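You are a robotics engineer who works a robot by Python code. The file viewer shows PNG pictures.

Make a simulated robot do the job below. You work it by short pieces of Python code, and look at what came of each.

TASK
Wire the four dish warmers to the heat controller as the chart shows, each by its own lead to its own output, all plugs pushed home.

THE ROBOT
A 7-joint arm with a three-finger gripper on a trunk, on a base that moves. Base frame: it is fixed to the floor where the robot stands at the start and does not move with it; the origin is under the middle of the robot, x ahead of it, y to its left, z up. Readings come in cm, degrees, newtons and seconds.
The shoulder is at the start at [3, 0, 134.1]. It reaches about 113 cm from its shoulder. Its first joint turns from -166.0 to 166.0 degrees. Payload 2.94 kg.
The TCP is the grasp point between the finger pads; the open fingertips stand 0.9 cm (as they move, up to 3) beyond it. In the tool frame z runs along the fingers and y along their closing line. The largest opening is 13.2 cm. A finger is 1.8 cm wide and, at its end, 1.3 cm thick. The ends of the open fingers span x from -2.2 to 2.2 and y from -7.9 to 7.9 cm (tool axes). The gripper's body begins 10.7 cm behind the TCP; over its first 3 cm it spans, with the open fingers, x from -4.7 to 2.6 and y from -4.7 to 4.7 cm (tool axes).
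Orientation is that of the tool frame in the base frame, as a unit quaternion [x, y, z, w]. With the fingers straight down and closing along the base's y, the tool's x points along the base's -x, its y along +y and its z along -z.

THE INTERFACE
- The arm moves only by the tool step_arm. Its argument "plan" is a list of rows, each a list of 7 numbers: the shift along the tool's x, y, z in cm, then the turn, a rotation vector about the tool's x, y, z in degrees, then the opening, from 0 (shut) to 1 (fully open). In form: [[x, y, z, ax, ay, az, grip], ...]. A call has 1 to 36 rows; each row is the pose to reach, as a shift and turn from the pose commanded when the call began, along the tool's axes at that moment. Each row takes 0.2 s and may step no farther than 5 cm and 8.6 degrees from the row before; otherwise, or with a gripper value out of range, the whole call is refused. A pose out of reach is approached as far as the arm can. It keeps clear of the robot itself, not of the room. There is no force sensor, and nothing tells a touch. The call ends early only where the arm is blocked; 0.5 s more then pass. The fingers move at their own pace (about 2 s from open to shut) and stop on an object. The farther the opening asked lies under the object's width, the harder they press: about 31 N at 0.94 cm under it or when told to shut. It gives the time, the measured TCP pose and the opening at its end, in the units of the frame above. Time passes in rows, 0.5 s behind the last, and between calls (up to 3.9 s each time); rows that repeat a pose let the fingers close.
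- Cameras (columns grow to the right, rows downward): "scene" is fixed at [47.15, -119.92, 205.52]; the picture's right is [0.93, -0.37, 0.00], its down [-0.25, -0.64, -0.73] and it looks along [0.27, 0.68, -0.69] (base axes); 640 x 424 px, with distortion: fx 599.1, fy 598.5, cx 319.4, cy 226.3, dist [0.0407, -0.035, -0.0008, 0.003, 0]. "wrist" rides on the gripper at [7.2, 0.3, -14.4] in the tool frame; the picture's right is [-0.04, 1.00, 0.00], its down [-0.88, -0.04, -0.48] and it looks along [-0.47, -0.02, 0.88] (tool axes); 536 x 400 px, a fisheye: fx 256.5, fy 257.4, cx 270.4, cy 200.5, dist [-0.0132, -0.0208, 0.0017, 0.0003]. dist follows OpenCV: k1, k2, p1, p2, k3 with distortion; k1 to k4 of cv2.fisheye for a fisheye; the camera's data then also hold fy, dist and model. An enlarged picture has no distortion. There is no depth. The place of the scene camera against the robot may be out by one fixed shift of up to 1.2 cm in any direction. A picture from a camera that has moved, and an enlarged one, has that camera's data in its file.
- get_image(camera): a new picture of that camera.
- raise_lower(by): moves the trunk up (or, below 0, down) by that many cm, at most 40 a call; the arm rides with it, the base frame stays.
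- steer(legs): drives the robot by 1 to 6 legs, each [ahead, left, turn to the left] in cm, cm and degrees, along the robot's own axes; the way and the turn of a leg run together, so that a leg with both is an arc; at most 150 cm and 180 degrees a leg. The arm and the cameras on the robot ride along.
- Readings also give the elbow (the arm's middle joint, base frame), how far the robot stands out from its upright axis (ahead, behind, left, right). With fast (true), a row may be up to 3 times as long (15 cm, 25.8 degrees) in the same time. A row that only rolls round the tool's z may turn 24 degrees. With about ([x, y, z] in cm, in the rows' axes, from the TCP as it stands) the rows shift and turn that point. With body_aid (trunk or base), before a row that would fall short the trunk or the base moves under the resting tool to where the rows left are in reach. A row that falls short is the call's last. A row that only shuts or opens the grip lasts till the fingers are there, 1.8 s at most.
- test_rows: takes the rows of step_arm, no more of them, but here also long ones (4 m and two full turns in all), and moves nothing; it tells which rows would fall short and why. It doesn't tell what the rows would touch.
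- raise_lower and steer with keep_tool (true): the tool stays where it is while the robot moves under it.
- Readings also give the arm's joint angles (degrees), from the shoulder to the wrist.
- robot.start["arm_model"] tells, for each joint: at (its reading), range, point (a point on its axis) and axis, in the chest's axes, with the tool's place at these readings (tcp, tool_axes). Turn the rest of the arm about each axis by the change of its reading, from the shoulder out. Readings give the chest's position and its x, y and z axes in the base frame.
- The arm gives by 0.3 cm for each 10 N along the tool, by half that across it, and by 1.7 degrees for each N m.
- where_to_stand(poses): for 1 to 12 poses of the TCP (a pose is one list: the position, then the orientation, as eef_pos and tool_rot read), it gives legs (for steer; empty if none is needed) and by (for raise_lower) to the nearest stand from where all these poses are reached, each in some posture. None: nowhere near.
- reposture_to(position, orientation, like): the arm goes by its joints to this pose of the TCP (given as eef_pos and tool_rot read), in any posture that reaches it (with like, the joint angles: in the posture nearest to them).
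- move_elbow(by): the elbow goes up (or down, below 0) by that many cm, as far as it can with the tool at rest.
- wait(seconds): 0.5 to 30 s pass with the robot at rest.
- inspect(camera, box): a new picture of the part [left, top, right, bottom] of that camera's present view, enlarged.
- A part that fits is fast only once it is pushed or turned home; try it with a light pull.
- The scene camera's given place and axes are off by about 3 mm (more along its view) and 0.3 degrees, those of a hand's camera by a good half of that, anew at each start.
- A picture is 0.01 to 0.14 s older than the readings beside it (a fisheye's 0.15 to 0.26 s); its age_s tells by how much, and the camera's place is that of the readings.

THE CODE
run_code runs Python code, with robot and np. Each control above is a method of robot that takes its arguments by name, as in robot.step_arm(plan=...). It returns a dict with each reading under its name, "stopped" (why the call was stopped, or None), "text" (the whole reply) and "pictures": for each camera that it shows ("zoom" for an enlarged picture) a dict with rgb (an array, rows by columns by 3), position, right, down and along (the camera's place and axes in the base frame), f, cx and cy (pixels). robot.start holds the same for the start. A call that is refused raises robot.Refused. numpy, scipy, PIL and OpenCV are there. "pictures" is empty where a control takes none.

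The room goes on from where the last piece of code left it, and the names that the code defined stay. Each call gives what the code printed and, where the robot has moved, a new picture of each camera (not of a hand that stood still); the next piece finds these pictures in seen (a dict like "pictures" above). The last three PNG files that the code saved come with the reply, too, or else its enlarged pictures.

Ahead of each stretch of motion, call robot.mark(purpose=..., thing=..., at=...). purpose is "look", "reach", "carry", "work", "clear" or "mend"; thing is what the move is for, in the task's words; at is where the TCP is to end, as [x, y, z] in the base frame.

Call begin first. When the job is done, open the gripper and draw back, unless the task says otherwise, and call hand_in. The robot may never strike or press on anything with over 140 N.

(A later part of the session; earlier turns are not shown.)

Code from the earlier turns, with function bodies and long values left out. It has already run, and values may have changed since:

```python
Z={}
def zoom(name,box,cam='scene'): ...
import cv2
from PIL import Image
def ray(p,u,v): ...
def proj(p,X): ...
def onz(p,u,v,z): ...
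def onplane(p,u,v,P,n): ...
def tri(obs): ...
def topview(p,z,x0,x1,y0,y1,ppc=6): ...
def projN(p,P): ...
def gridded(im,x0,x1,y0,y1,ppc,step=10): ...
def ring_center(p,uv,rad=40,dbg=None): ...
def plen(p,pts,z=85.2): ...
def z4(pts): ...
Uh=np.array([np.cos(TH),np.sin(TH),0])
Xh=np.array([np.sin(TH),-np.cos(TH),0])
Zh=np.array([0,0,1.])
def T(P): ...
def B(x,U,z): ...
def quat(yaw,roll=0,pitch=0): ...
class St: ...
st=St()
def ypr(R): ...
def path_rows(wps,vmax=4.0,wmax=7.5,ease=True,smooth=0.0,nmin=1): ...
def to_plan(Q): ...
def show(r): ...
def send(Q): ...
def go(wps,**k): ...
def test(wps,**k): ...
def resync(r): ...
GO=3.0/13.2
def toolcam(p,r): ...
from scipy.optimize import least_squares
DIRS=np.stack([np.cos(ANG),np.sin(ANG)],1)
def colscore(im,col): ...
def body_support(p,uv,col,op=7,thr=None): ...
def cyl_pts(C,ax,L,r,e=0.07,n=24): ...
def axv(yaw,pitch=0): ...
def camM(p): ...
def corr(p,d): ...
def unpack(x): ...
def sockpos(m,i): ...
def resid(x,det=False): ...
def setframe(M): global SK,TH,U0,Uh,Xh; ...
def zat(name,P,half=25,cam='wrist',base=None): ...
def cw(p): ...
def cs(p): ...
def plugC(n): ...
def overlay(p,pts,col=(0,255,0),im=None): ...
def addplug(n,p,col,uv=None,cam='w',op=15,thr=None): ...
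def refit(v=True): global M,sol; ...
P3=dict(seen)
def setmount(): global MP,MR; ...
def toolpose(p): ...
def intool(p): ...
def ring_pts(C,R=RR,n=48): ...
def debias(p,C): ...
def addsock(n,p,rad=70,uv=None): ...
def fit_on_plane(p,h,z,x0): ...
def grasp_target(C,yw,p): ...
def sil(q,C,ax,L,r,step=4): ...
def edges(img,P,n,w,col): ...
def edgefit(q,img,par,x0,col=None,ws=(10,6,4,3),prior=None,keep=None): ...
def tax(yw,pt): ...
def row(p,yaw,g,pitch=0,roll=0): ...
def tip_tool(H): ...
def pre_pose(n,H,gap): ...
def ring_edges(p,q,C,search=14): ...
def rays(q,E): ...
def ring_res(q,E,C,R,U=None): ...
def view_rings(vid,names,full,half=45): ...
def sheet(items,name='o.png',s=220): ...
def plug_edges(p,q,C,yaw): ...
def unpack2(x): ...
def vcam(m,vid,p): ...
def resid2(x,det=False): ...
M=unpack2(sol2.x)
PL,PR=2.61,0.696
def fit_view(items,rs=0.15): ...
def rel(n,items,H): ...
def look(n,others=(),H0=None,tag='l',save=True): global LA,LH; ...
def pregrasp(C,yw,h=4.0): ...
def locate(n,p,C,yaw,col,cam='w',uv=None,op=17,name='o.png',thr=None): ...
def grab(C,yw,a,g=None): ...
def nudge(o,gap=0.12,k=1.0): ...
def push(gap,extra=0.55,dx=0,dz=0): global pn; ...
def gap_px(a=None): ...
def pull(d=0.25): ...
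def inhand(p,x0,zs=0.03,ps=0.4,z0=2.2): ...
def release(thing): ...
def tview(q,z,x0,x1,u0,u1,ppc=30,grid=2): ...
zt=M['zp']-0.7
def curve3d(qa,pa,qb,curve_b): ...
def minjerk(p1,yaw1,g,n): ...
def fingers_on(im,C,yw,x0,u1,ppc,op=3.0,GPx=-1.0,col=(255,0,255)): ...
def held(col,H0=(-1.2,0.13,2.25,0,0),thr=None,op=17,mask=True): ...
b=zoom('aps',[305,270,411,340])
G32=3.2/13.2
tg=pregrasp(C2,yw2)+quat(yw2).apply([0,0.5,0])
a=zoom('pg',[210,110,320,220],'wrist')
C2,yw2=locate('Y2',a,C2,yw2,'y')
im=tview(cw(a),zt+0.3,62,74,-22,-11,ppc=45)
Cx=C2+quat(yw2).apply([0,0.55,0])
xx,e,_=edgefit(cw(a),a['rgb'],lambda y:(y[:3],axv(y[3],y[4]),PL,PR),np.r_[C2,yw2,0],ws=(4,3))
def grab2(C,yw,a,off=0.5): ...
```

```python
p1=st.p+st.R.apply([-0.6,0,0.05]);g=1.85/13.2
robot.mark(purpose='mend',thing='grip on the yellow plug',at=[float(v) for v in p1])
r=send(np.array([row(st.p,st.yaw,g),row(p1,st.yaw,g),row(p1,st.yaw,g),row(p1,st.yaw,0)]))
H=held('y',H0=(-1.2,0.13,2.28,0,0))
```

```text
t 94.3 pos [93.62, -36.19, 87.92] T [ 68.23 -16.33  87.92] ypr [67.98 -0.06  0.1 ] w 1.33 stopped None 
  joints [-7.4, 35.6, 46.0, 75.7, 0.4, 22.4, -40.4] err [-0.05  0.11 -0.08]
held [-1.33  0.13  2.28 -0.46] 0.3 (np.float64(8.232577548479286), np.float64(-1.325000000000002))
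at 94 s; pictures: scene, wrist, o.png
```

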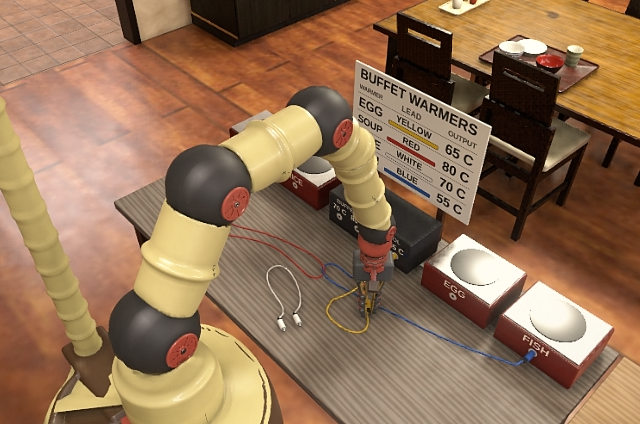

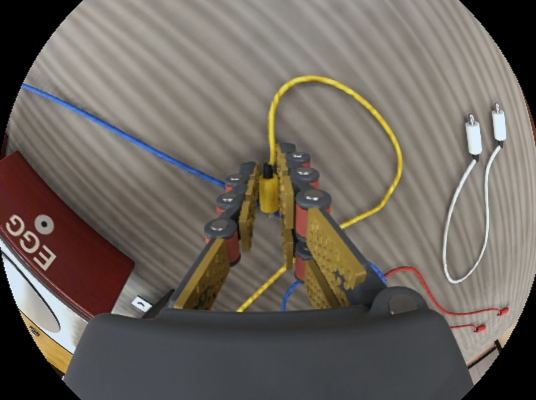

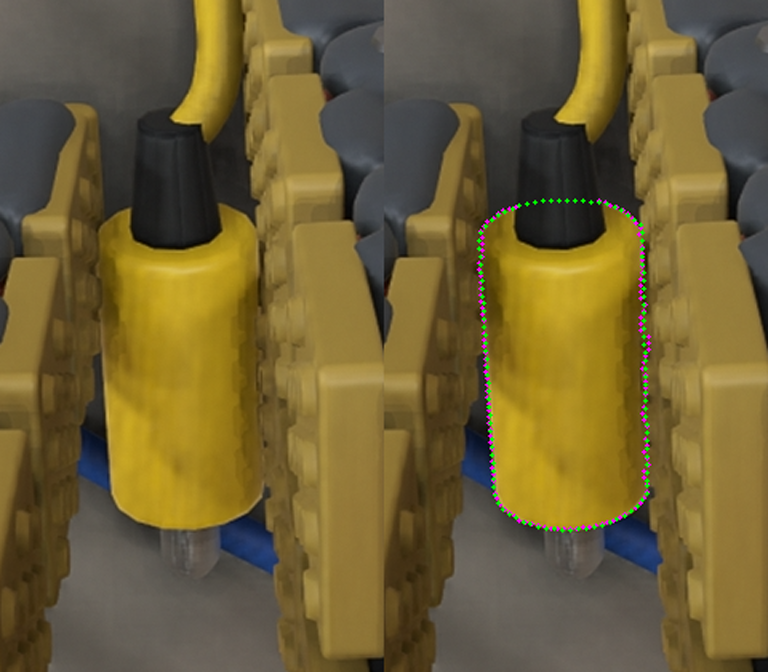

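```python
tg,ty=pre_pose('EGG',H,0.7);tg=tg+Zh*0.1+Xh*0.05
robot.mark(purpose='carry',thing='yellow lead plug to EGG warmer',at=[float(v) for v in tg])
r=go([(st.p+Zh*2.6+Xh*0.5,(65,0,0),0),(B(77.5,-9.5,92.2),(33,0,0),0),(tg,(ty,0,0),0)],vmax=3.2);robot.wait(seconds=0.5)
o,ang=look('EGG',[])
```

```text
t 96.6 pos [109.71, -44.17, 91.42] T [81.59 -4.33 91.42] ypr [21.68 -0.36  0.05] w 1.33 stopped None 
  joints [4.9, 46.2, 35.4, 61.1, 0.2, 36.8, -6.2] err [-0.05 -0.13 -0.05]
in hand [-1.33  0.13  2.28 -0.18  0.5 ] 0.47
EGG tip - socket (right, in, up) [ 0.18 -0.65  0.06] axis off (right, up) [0.15 0.71] view corr [-0.1   0.27  0.06 -0.04 -0.   -0.01] res 0.12
at 97 s; pictures: scene, wrist, o.png
```

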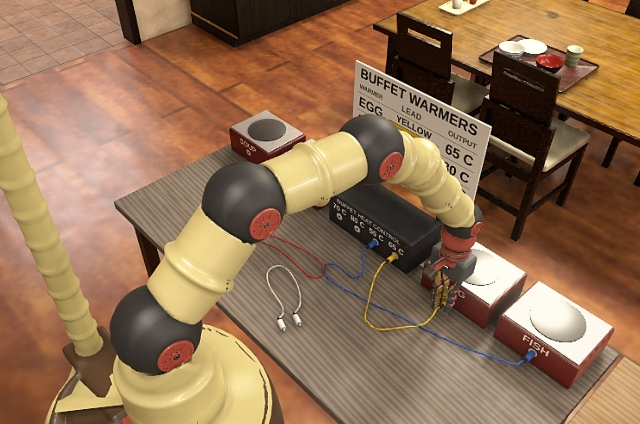

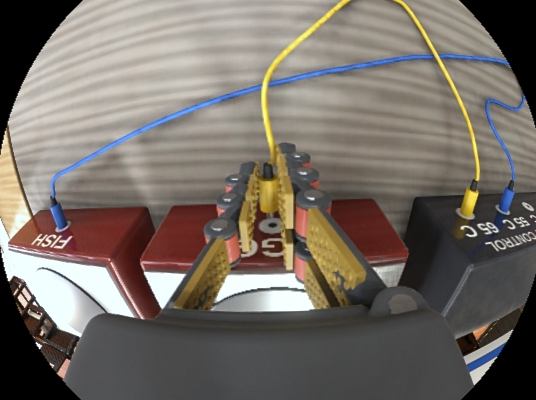

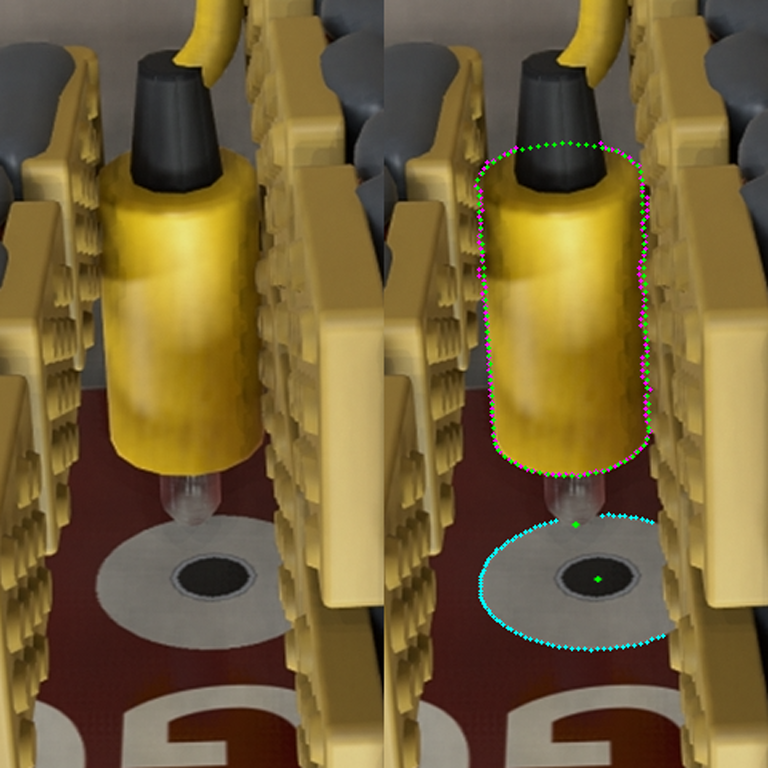

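```python
H=LH.copy()
robot.mark(purpose='work',thing='push yellow plug into EGG warmer',at=[float(v) for v in st.p+Uh*1.6])
def insert(n,others,o):
    o=o.copy();o[2]*=0.5
    nudge(o,k=0.9);robot.wait(seconds=0.5);o,ang=look(n,others)
    if abs(o[0])<0.13 and abs(o[2])<0.16:
        push(-o[1],extra=0.62,dx=-o[0]*0.8,dz=-o[2]*0.6);robot.wait(seconds=0.5);o,ang=look(n,others);gap_px()
    else: print('not centred; no push')
    return o
o=insert('EGG',[],o)
```

```text
t 97.9 pos [110.06, -43.66, 91.26] T [81.25 -3.81 91.26] ypr [21.68 -0.27  0.18] w 1.33 stopped None 
  joints [4.6, 47.3, 34.7, 59.9, 0.2, 37.6, -5.9] err [-0.13  0.04 -0.18]
in hand [-1.33  0.12  2.28 -0.14  0.5 ] 0.45
EGG tip - socket (right, in, up) [-0.09  0.   -0.  ] axis off (right, up) [0.12 0.7 ] view corr [-0.03  0.18  0.05 -0.09  0.01 -0.01] res 0.13
t 99.7 pos [111.12, -43.29, 91.2] T [81.3  -2.69 91.2 ] ypr [21.68  0.79  0.15] w 1.33 stopped None 
  joints [4.6, 50.1, 32.8, 57.1, 0.1, 40.6, -5.8] err [-0.57 -0.11 -0.25]
in hand [-1.21  0.11  1.99 -0.52  0.5 ] 0.71
EGG tip - socket (right, in, up) [-0.02  0.74  0.15] axis off (right, up) [ 0.45 -0.23] view corr [-0.18  0.19  0.   -0.03 -0.   -0.01] res 0.11
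rim at 339.4 ring edge 362.3 gap px 22.8
at 100 s; pictures: scene, wrist, o.png
```

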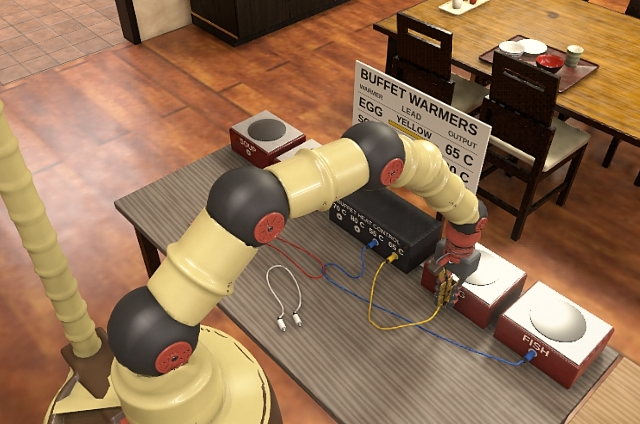

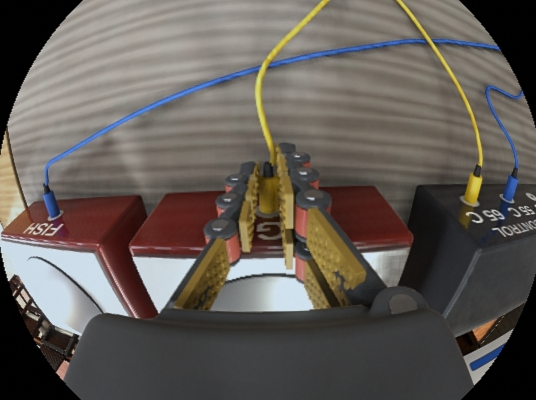

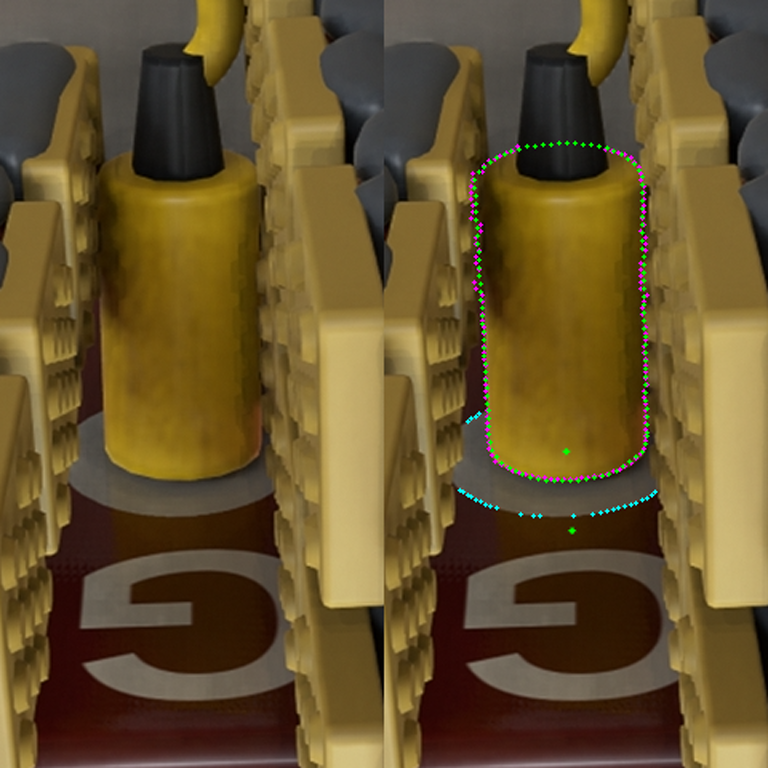

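```python
def tiltfit(a,H):
    def par(x):
        ax=tax(x[2],x[3]);return np.array([x[0],x[1],H[2]+x[4]-0.0])+np.array([0,0,ax[2]*(-0.5-x[0])]),ax,PL,PR
    x,e,im=edgefit(intool(a),a['rgb'],par,[H[0],H[1],H[3],0,0],ws=(8,5,3),prior=lambda x:np.array([x[4]/0.01]));print('tilt fit',x,e);return x,im
x,im=tiltfit(LA,H);tiltfit(Z['h'],H)
Image.fromarray(cv2.resize(np.hstack([Z['h']['rgb'][110:470,180:360],LA['rgb'][56:416,180:360],im[56:416,180:360]]),None,fx=2,fy=2,interpolation=cv2.INTER_CUBIC)).save('o.png')
b=zat('se',SK['EGG'],53,'scene',cs(P3['scene']));Image.fromarray(b['rgb']).save('o2.png')
```

```text
tilt fit [-1.27  0.12 -1.02  8.19 -0.06] 0.3811016051342335
tilt fit [-1.33  0.13 -0.31  0.51 -0.  ] 0.337204606975007
at 100 s; pictures: o.png, o2.png
```

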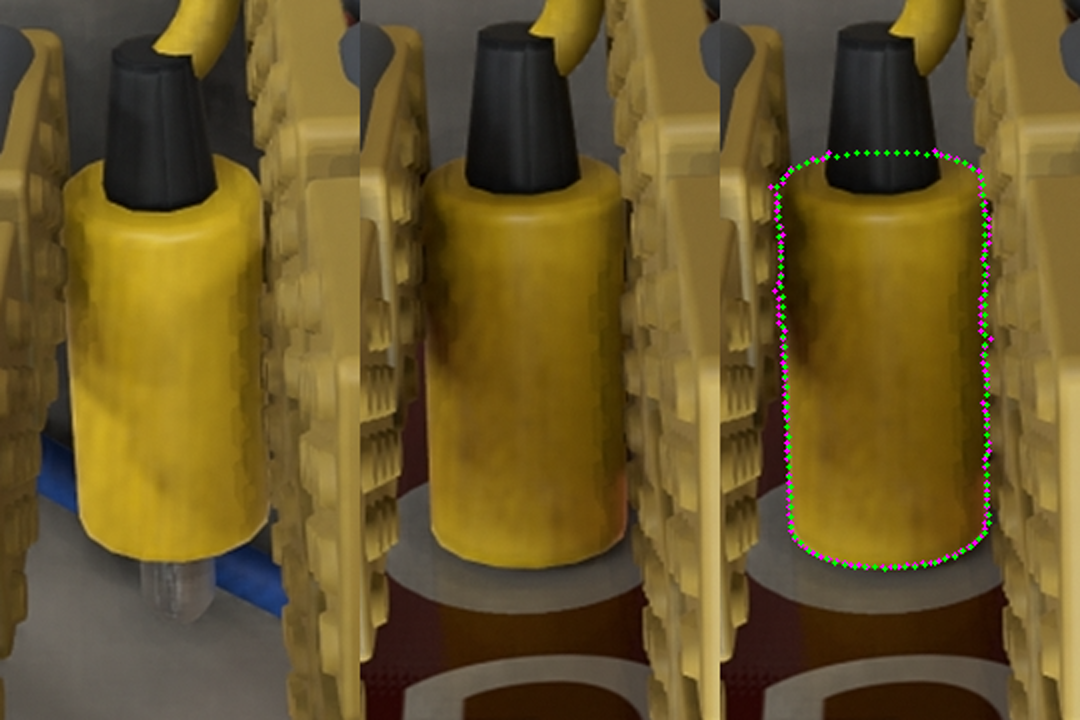

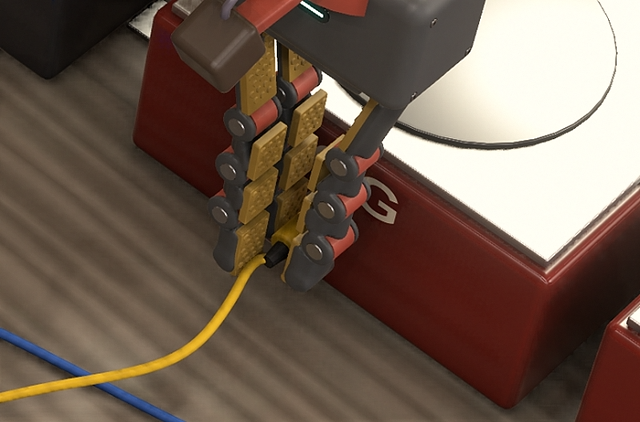

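```python
pn=pn+Zh*0.27
r=send(np.array([row(pn-Zh*0.15+Uh*0.05,st.yaw,0),row(pn,st.yaw,0),row(pn+Uh*0.3,st.yaw,0),row(pn+Uh*0.62,st.yaw,0)]));robot.wait(seconds=0.5)
o,ang=look('EGG',[]);gap_px();x,im=tiltfit(LA,H)
```

```text
t 101.4 pos [111.13, -43.3, 91.23] T [81.31 -2.69 91.23] ypr [21.68  0.9   0.17] w 1.33 stopped None 
  joints [4.6, 50.1, 32.7, 57.2, 0.1, 40.7, -5.8] err [-0.56 -0.12 -0.49]
in hand [-1.21  0.12  2.   -0.42  0.5 ] 0.83
EGG tip - socket (right, in, up) [-0.02  0.76  0.16] axis off (right, up) [ 0.33 -0.31] view corr [-0.19  0.2   0.02 -0.04 -0.   -0.01] res 0.11
rim at 339.0 ring edge 360.1 gap px 21.2
tilt fit [-1.29  0.11 -0.51  8.47 -0.  ] 0.38882267857269426
at 102 s; pictures: scene, wrist, o.png
```

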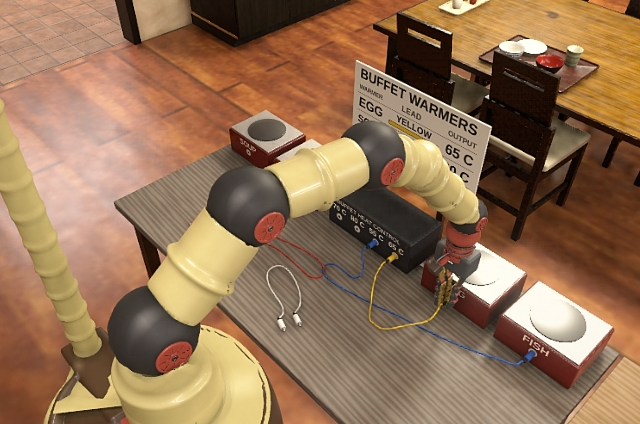

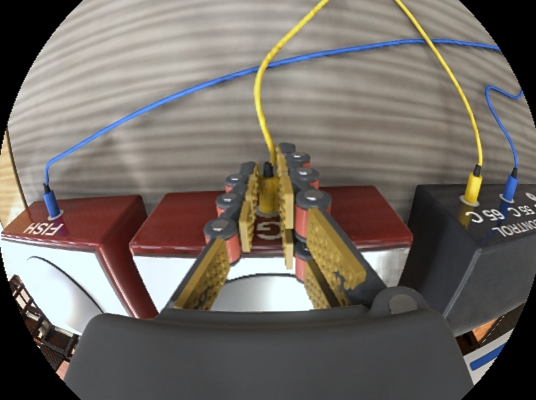

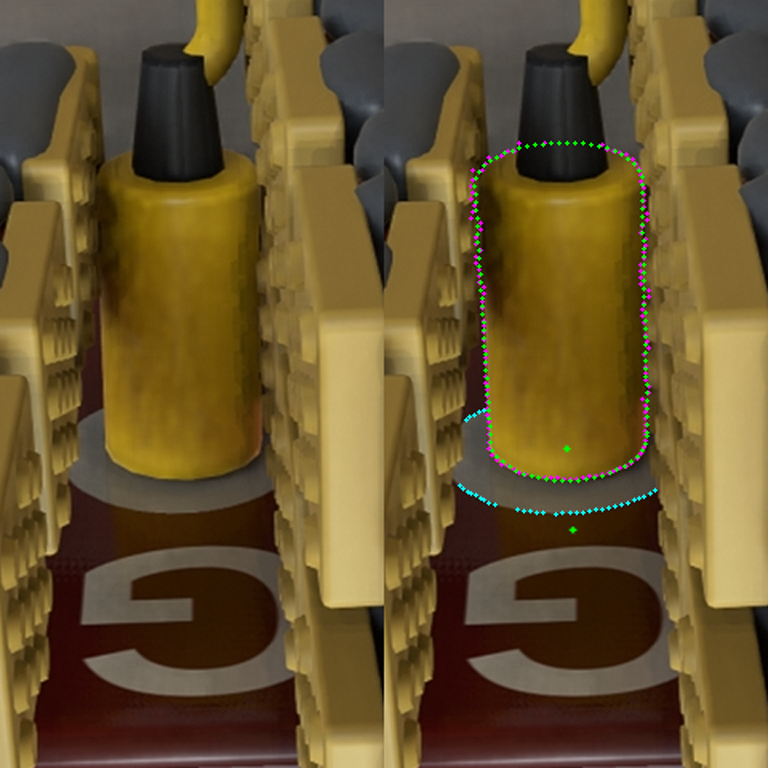

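```python
r=pull(0.27);robot.wait(seconds=0.5);o,ang=look('EGG',[]);gap_px();x,im=tiltfit(LA,H)
```

```text
t 102.6 pos [111.0, -43.32, 91.28] T [81.28 -2.82 91.28] ypr [21.68 -0.02  0.11] w 1.33 stopped None 
  joints [4.6, 48.4, 33.8, 58.7, 0.2, 38.7, -5.9] err [ 0.14  0.19 -0.44]
in hand [-1.28  0.12  2.16 -0.95  0.5 ] 0.49
EGG tip - socket (right, in, up) [-0.    0.79  0.2 ] axis off (right, up) [0.92 0.65] view corr [-0.08  0.22  0.07 -0.04  0.   -0.01] res 0.14
rim at 337.3 ring edge 356.0 gap px 18.7
tilt fit [-1.3   0.12 -0.78  3.98  0.  ] 0.48918307868397903
at 103 s; pictures: scene, wrist, o.png
```

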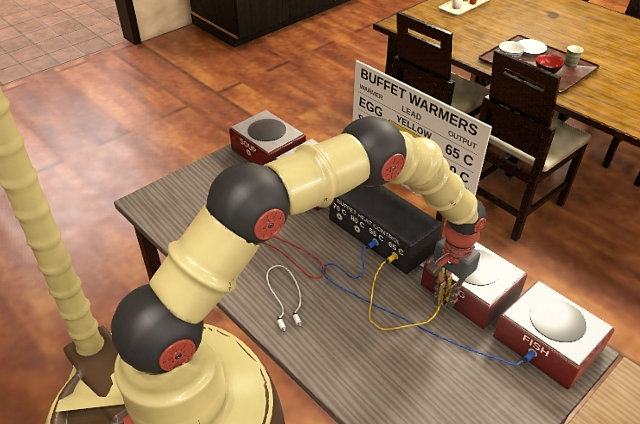

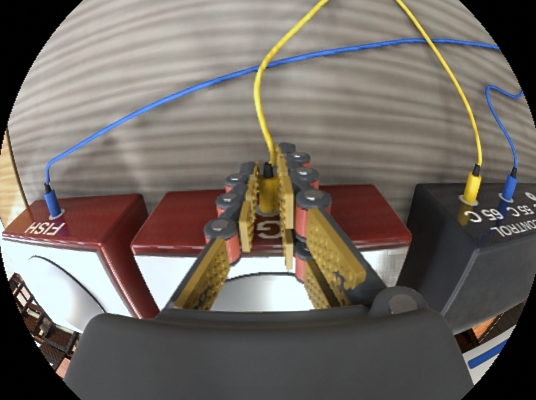

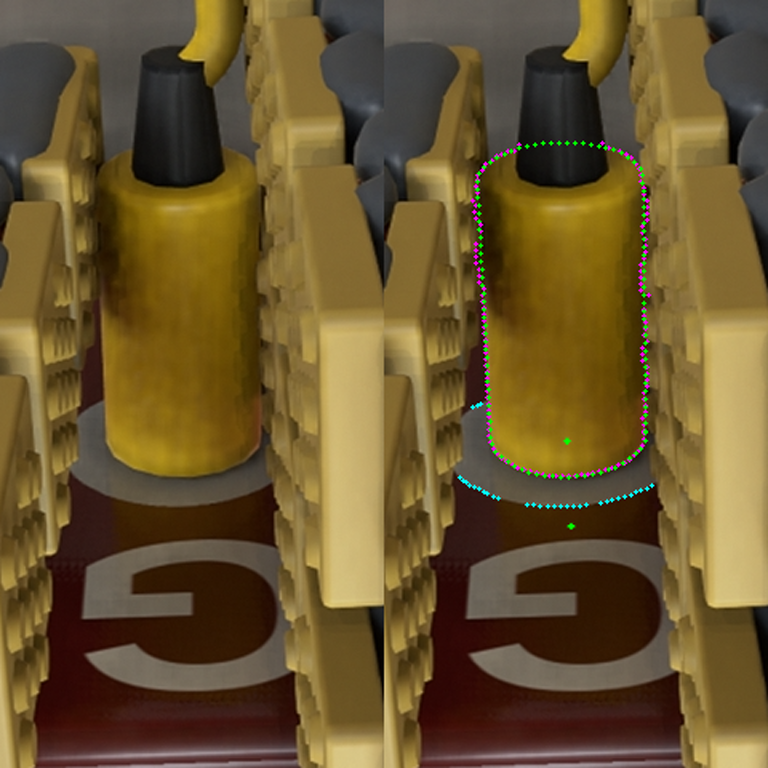

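```python
pn=pn-Zh*0.27
release('yellow plug in EGG warmer')
robot.mark(purpose='reach',thing='red lead plug',at=[float(v) for v in B(15,-22.5,88)])
r=go([(pn+Zh*3.4-Uh*0.6,(24,0,0),GO),(B(75,-11,98.5),(70,0,0),GO),(B(63.5,-22.5,99),(155,0,0),GO)],vmax=4.2,wmax=8.0)
tiles=[]
for n in('55','65','EGG','FISH'):
    b=zat('c'+n,SK[n],30,'scene',cs(P3['scene']));tiles.append(b['rgb'][40:400,120:500])
Image.fromarray(np.vstack([np.hstack(tiles[:2]),np.hstack(tiles[2:])])).save('o.png')
```

```text
t 104.2 pos [111.09, -43.27, 91.25] T [81.27 -2.71 91.25] ypr [21.68 -0.13  0.09] w 3.05 stopped None 
  joints [4.6, 48.9, 33.5, 58.2, 0.1, 38.9, -5.8] err [-0.02  0.14 -0.2 ]
t 108.7 pos [85.95, -34.04, 98.71] T [ 63.4  -22.66  98.71] ypr [155.18  -0.02  -0.11] w 3.05 stopped None 
  joints [-13.7, 18.0, 46.2, 90.6, 0.1, 24.9, -121.0] err [-0.19  0.04 -0.29]
at 109 s; pictures: scene, wrist, o.png
```

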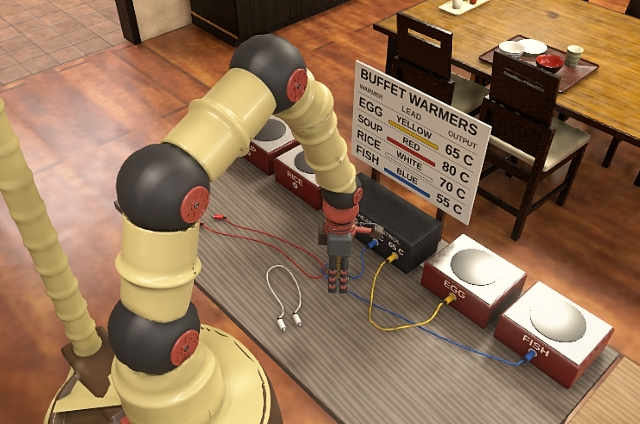

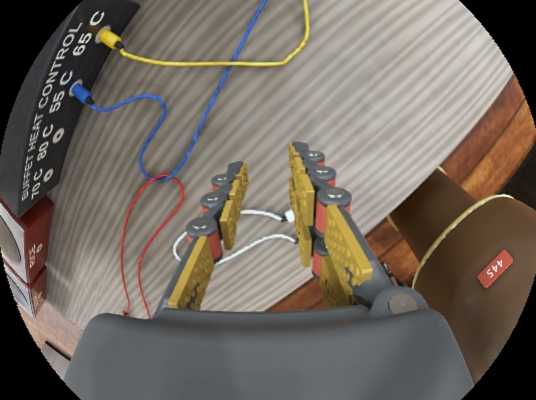

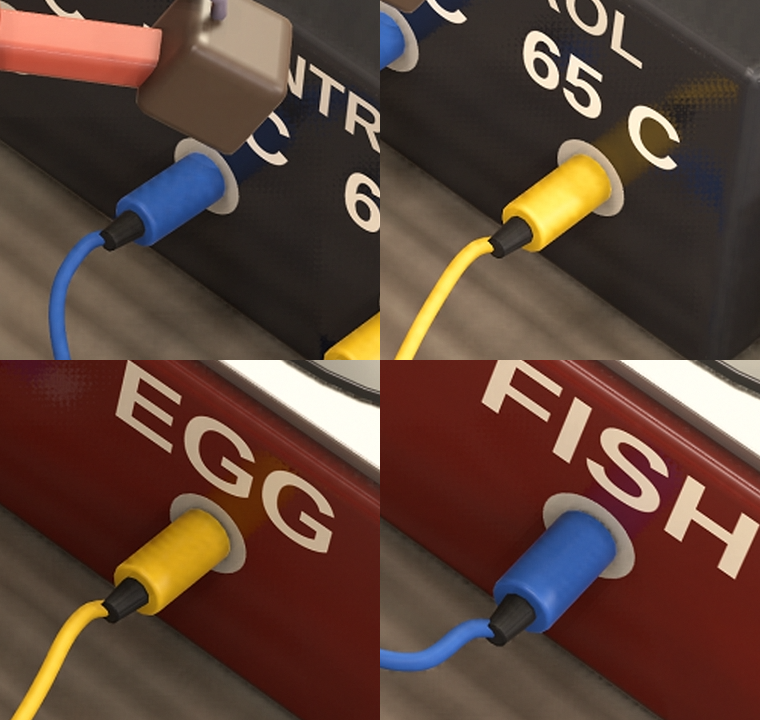

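```python
def seated(n,p,q):
    par=lambda x:(SK[n]-Uh*x[0]-axv(M['th']+x[1],x[2])*PL/2,axv(M['th']+x[1],x[2]),PL,PR)
    x,e,im=edgefit(q,p['rgb'],par,[0,0,0],ws=(5,4,3));print(n,'gap, yaw, pitch',x,'res',round(e,2));return im
tiles=[seated(n,Z['c'+n],cs(Z['c'+n]))[40:400,120:500] for n in('55','65','EGG','FISH')]
Image.fromarray(np.vstack([np.hstack(tiles[:2]),np.hstack(tiles[2:])])).save('o.png')
b=zat('r1',B(14,-24,85.6),53,'scene',cs(P3['scene']));CR1,ywR1=locate('R1',b,onz(cs(P3['scene']),218,217,M['zp']),155,'r',cam='s',op=13,name='o2.png')
print(T([41.51,-63.66,0]),st.last['robot x, y, heading'])
```

```text
55 gap, yaw, pitch [-0.02 -2.18 -0.56] res 0.17
65 gap, yaw, pitch [-0.04 -0.36  0.5 ] res 0.05
EGG gap, yaw, pitch [-0.01 -2.13  1.04] res 0.17
FISH gap, yaw, pitch [-0.03 -0.27  3.76] res 0.25
R1 [67.49 10.91 85.64] [ 14.8  -23.2   85.64] yaw 146.9 res 0.55 mask fit [ 67.41  10.88 146.92]
[ 74.49 -74.9    0.  ] [41.5, -63.65, 20.6]
at 109 s; pictures: o.png, o2.png
```

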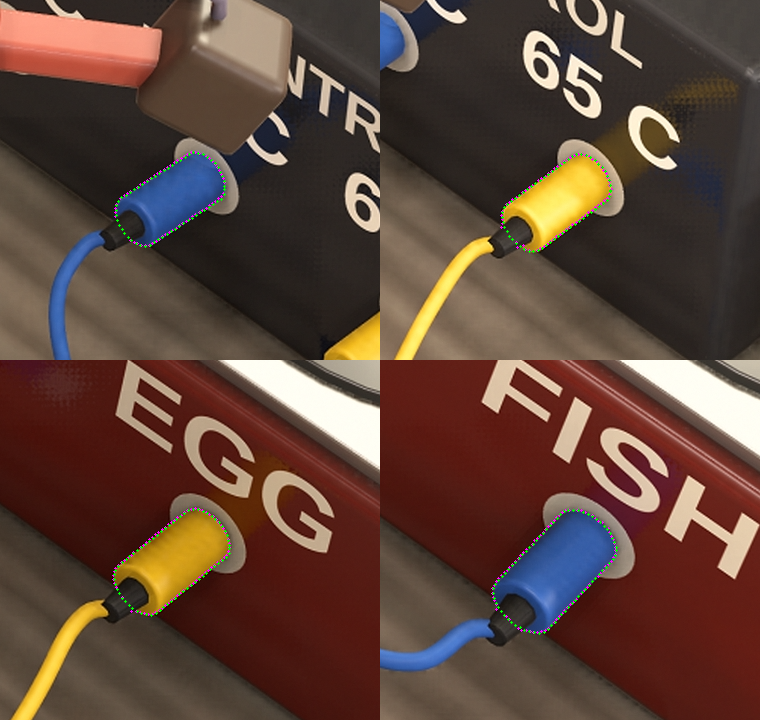

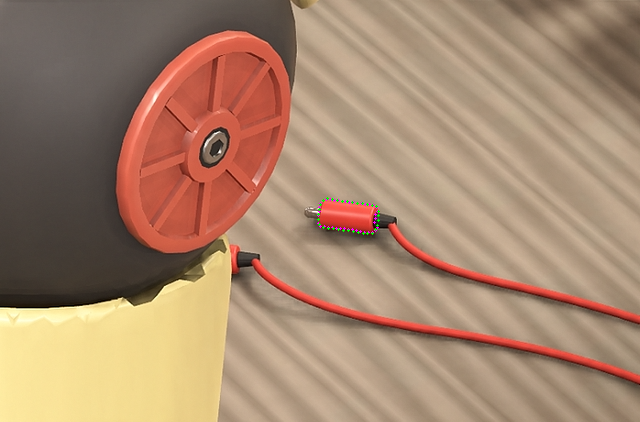

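```python
robot.mark(purpose='reach',thing='red lead plug',at=[float(v) for v in B(15.7,-22.5,98.8)])
r=robot.steer(legs=[[-0.9,47.6,0]]);print(r['text']);resync(r);show(r)
r=robot.wait(seconds=0.5);resync(r)
full=robot.get_image(camera='wrist')['pictures']['wrist']
a=zat('pg',CR1,55,'wrist',cw(full));CR1,ywR1=locate('R1',a,CR1,ywR1,'r')
im=tview(cw(full),zt+0.4,4,30,-34,-14,ppc=30);fingers_on(im,CR1,ywR1,4,-14,30,op=3.4,GPx=-1.1);Image.fromarray(im).save('o3.png')
```

```text
time: 112.0
eef_pos: [68.6, 9.58, 98.89]
tool_rot: [0.977, -0.214, 0.0, 0.0]
gripper_width: 3.05
joint angles: [-13.5, 18.1, 46.2, 90.6, 0.2, 24.9, -121.2]
elbow: [50.36, -3.13, 161.55]
trunk travel left (down, up): [-40.7, 13.3]
robot x, y, heading: [23.58, -20.05, 20.9]
stands out: [59.6, 29.5, 27.4, 27.0]
chest position: [24.33, -19.82, 134.26]
chest axes: [[0.9342, 0.3567, -0.0048], [-0.3567, 0.9342, -0.0009], [0.0041, 0.0026, 1.0]]
t 112.0 pos [68.6, 9.58, 98.89] T [ 16.45 -22.66  98.89] ypr [155.29   0.     0.  ] w 3.05 stopped None 
  joints [-13.5, 18.1, 46.2, 90.6, 0.2, 24.9, -121.2] err [0. 0. 0.]
R1 [67.41 10.68 85.64] [ 14.99 -23.36  85.64] yaw 148.9 res 0.22 mask fit [ 67.4   10.68 148.83]
  in tool [-1.35 -0.31 13.2 ] free depth [-1.35 -0.31 13.2 ] tool [68.52  9.81 98.83] [155.47  -0.11  -0.05]
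at 112 s; pictures: scene, wrist, o.png, o3.png
```

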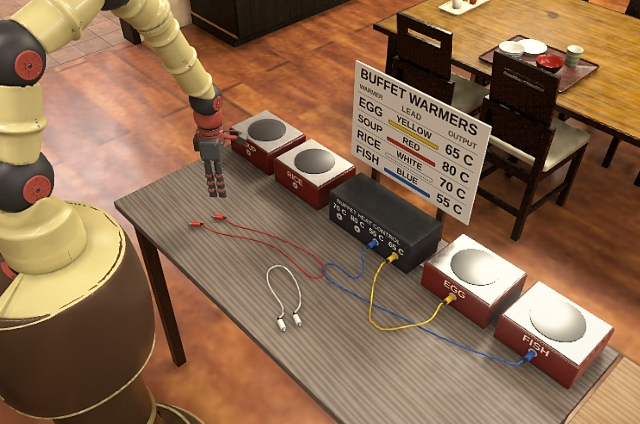

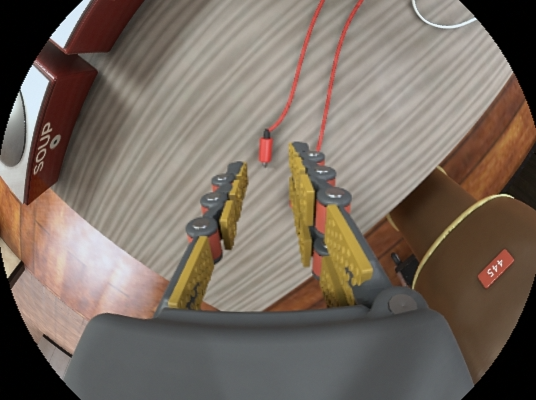

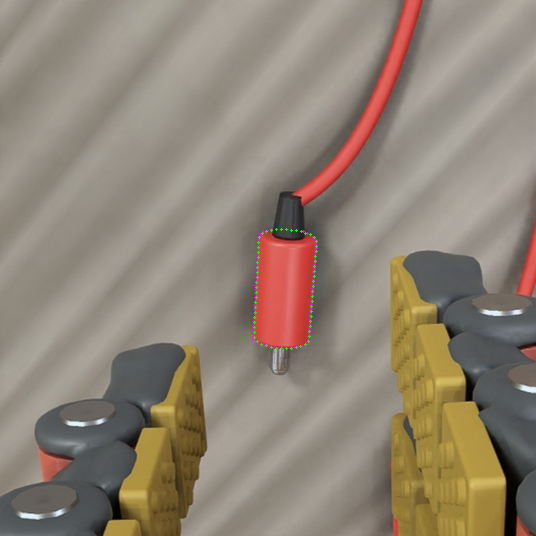

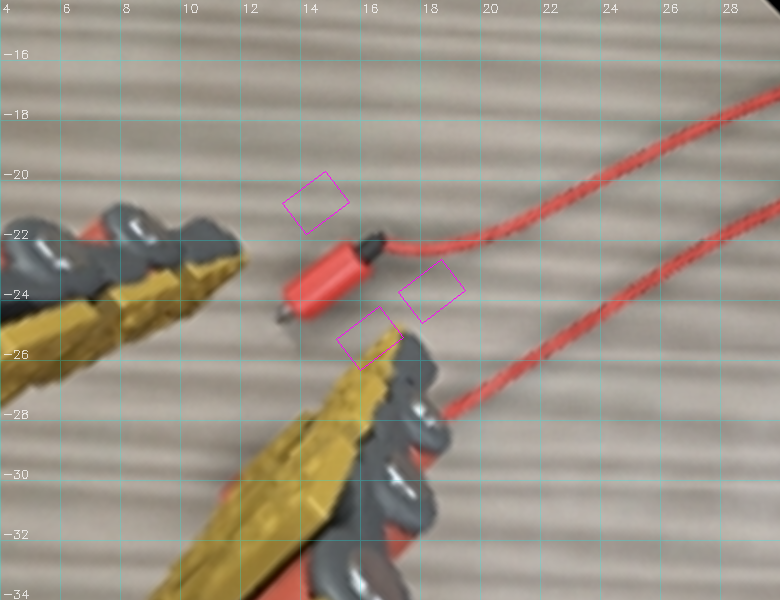

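```python
G34=3.4/13.2;G19=1.9/13.2
def down(C,yw,a,g,off=0.0):
    tg,ty=grasp_target(C,yw,a);o=quat(ty).apply([0,off,0])
    Q=path_rows([(tg+o+Zh*2.5,(ty,0,0),g),(tg+o,(ty,0,0),g)],vmax=3.0) if st.p[2]-tg[2]>6 else path_rows([(tg+o,(ty,0,0),g)],vmax=2.0)
    r=send(np.vstack([Q,row(tg+o,ty,(g+G19)/2),row(tg+o*0.3,ty,G19),row(tg,ty,G19)]));robot.wait(seconds=0.5);return r
def between(col):
    a=zoom('h',[220,135,320,235],'wrist');q=intool(a)
    h,mm=body_support(a,proj(q,np.array([-1.2,0.15,2.35])),col,op=27)
    f=lambda x:(projN(q,cyl_pts(np.array([x[0],x[1],2.35]),tax(x[2],0),PL,PR))@DIRS.T).max(0)-h
    x0=least_squares(f,[-1.2,0.15,0],loss='soft_l1',f_scale=2).x
    x,e,im=edgefit(q,a['rgb'],lambda x:(x[:3],tax(x[3],0),PL,PR),[x0[0],x0[1],2.35,x0[2]],ws=(8,5,3),prior=lambda x:np.array([(x[2]-2.35)/0.1]))
    print('between',x,round(e,2),x0);Image.fromarray(im).save('o3.png');return x
def squeeze(x,want=-1.22):
    d=np.array([x[0]-want,(x[1]-0.13)*0.7,0]);p1=st.p+st.R.apply(d)
    return send(np.array([row(p1,st.yaw,G19),row(p1,st.yaw,0)]) if np.linalg.norm(d)>0.08 else np.array([row(st.p,st.yaw,0)]))
GP=np.array([-1.05,0.15,2.42])
r=down(CR1,ywR1,a,G34);x=between('r')
```

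```text
t 115.3 pos [68.37, 10.02, 88.04] T [ 15.96 -22.71  88.04] ypr [148.9   -0.33   0.09] w 1.93 stopped None 
  joints [-13.9, 30.5, 49.4, 82.8, 1.0, 17.2, -115.1] err [-0.05 -0.23  0.07]
between [-1.23  0.02  2.42  7.3 ] 0.37 [-1.3   0.07  6.48]
at 116 s; pictures: scene, wrist, o3.png
```

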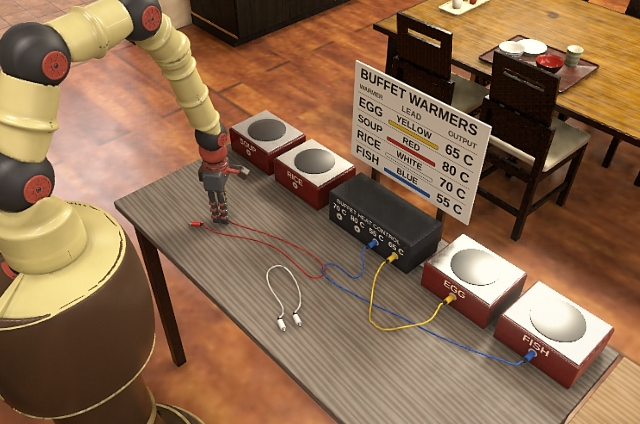

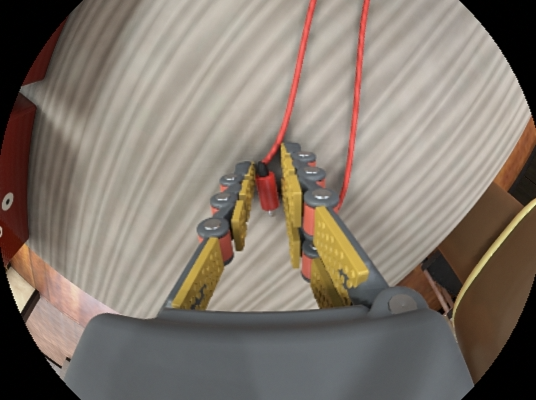

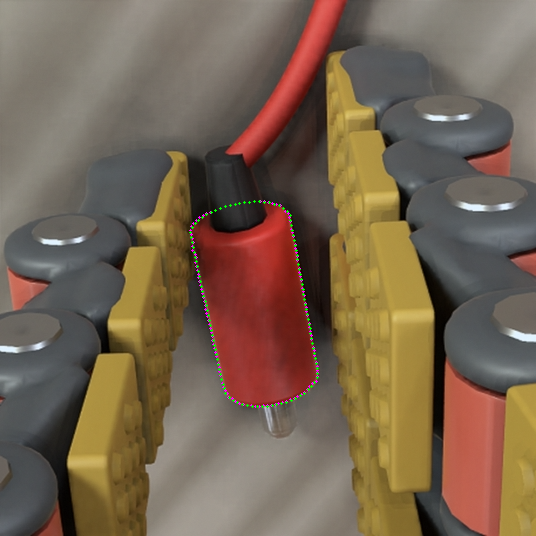

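```python
p1=st.p+st.R.apply([-0.08,-0.05,0.05]);r=send(np.array([row(p1,st.yaw,G19),row(p1,st.yaw,0)]));H=held('r',H0=(-1.2,0.13,2.33,0,0))
```

```text
t 117.4 pos [68.36, 10.11, 88.05] T [ 15.87 -22.69  88.05] ypr [148.9  -0.3   0.2] w 1.35 stopped None 
  joints [-14.0, 30.6, 49.3, 82.7, 0.8, 17.2, -114.7] err [-0.02 -0.23  0.13]
held [-1.31  0.13  2.34 -0.83] 0.72 (np.float64(6.898444979543839), np.float64(-1.300000000000002))
at 117 s; pictures: scene, wrist, o.png
```

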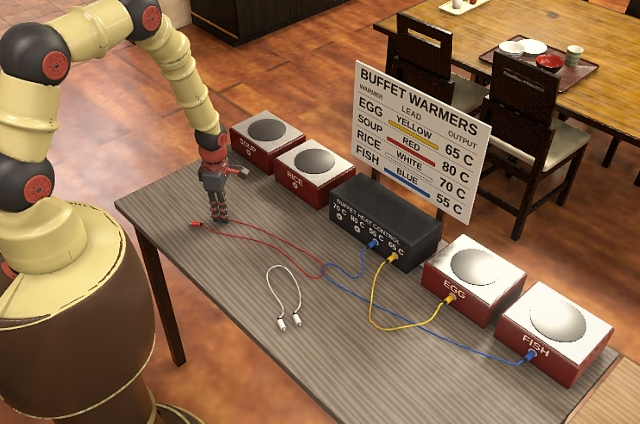

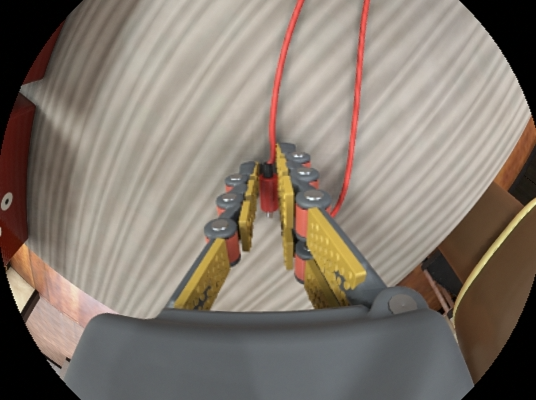

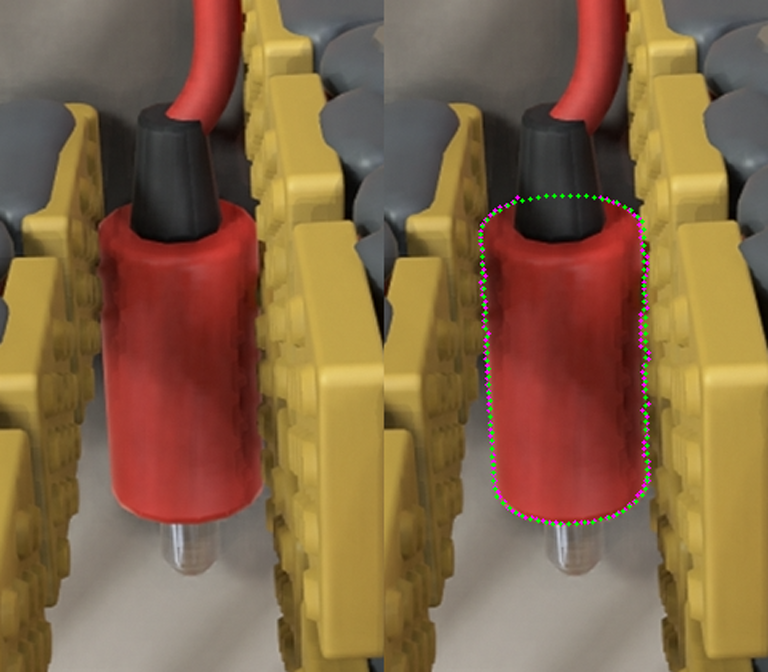

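```python
tg,ty=pre_pose('80',H,0.8);tg=tg+Zh*0.1
robot.mark(purpose='carry',thing='red lead plug to output 80 C',at=[float(v) for v in tg])
r=go([(B(16.5,-20.5,91.5),(138,0,0),0),(B(24,-11.5,94),(85,0,0),0),(B(38,-8.2,93.5),(40,0,0),0),(B(47,-6.2,92),(24,0,0),0),(tg,(ty,0,0),0)],vmax=3.2);robot.wait(seconds=0.5)
o,ang=look('80',['70','RICE'])
```

```text
t 122.6 pos [97.22, -13.44, 91.42] T [48.42 -4.58 91.42] ypr [22.01  0.    0.  ] w 1.35 stopped None 
  joints [16.4, 50.6, 31.7, 57.0, 0.1, 40.4, -17.5] err [-0.23 -0.11 -0.11]
in hand [-1.32  0.13  2.35 -0.74  0.5 ] 0.48
80 tip - socket (right, in, up) [ 0.07 -0.76  0.07] axis off (right, up) [0.43 0.77] view corr [ 0.05  0.15  0.15 -0.18  0.18 -0.  ] res 0.13
at 123 s; pictures: scene, wrist, o.png
```

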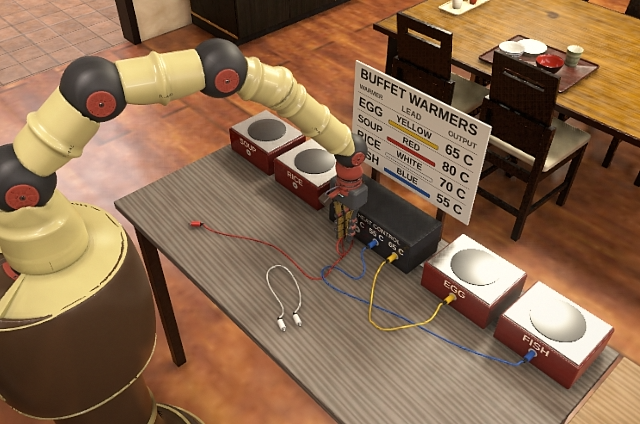

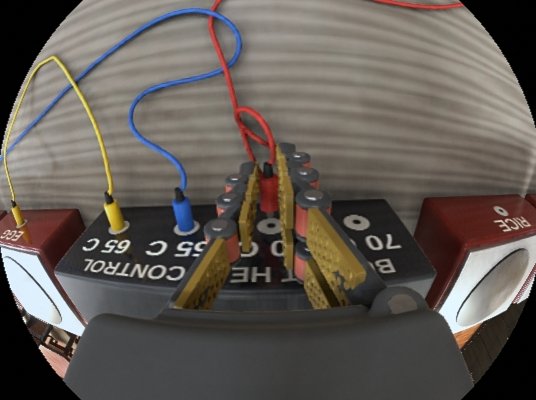

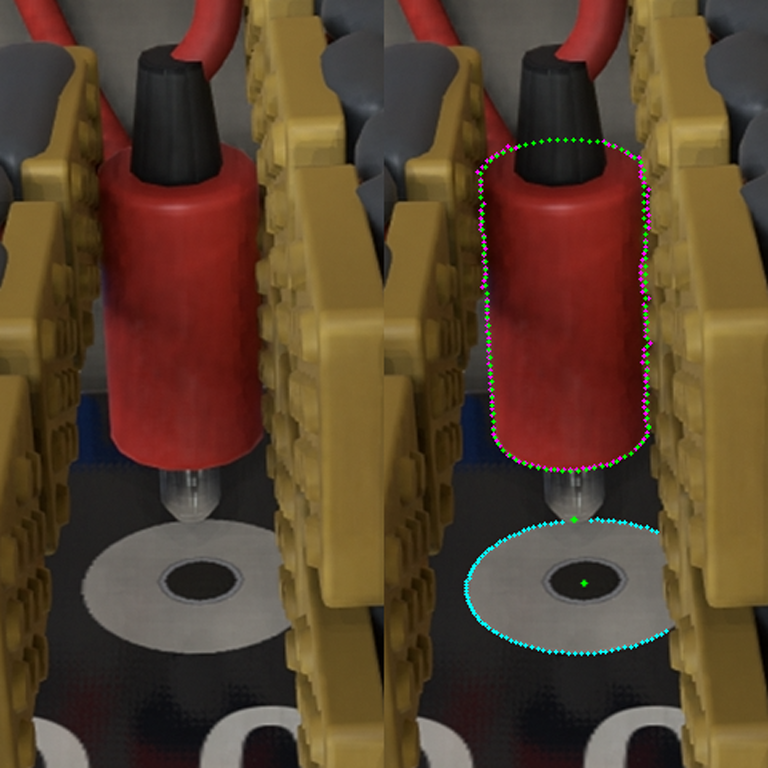

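```python
zoom('t',[290,205,396,290]);zoom('t2',[200,60,330,190],'wrist');
```

```text
at 123 s; pictures: 280_zoom.png, 281_zoom.png
```

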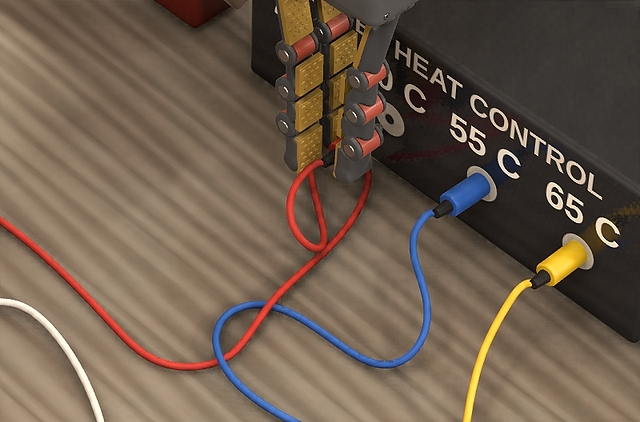

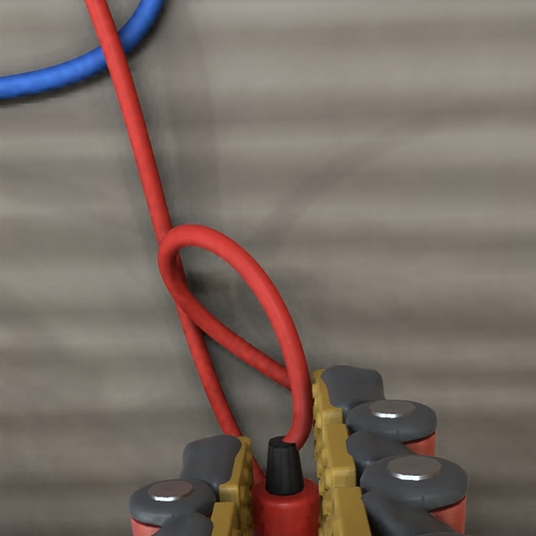

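```python
H=LH.copy()
robot.mark(purpose='work',thing='push red plug into output 80 C',at=[float(v) for v in st.p+Uh*1.7])
def insert(n,others,o,up=0.04):
    o=o.copy();o[2]=(o[2]-up)*0.6
    nudge(o,gap=0.17,k=0.8);robot.wait(seconds=0.5);o,ang=look(n,others)
    if abs(o[0])<0.13 and abs(o[2]-up)<0.16:
        push(-o[1],extra=0.6,dx=-o[0]*0.8,dz=-(o[2]-up)*0.7+0.05);robot.wait(seconds=0.5);o,ang=look(n,others);gap_px();tiltfit(LA,H)
    else: print('not centred; no push')
    return o
o=insert('80',['70','RICE'],o)
```

```text
t 124.1 pos [97.97, -13.18, 91.68] T [48.46 -3.78 91.68] ypr [22.01 -0.11 -0.02] w 1.35 stopped None 
  joints [16.2, 51.5, 31.0, 55.9, 0.2, 41.2, -17.4] err [-0.01 -0.12  0.16]
in hand [-1.33  0.13  2.36 -0.57  0.5 ] 0.5
80 tip - socket (right, in, up) [ 0.   -0.05  0.1 ] axis off (right, up) [0.25 0.69] view corr [-0.14  0.1   0.15 -0.05  0.12  0.  ] res 0.14
t 126.2 pos [98.83, -12.7, 91.55] T [48.33 -2.81 91.55] ypr [21.9   0.79  0.15] w 1.35 stopped None 
  joints [15.7, 54.4, 29.0, 53.0, -0.2, 44.0, -16.6] err [-0.65 -0.24  0.02]
in hand [-1.32  0.12  2.34 -0.81  0.5 ] 0.49
80 tip - socket (right, in, up) [-0.01  0.91  0.01] axis off (right, up) [ 0.61 -0.16] view corr [ 0.01  0.14  0.17 -0.13  0.06  0.01] res 0.13
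rim at 333.7 ring edge 349.5 gap px 15.7
tilt fit [-1.31  0.12 -0.79  1.49  0.  ] 0.5050717133403282
at 127 s; pictures: scene, wrist, o.png
```

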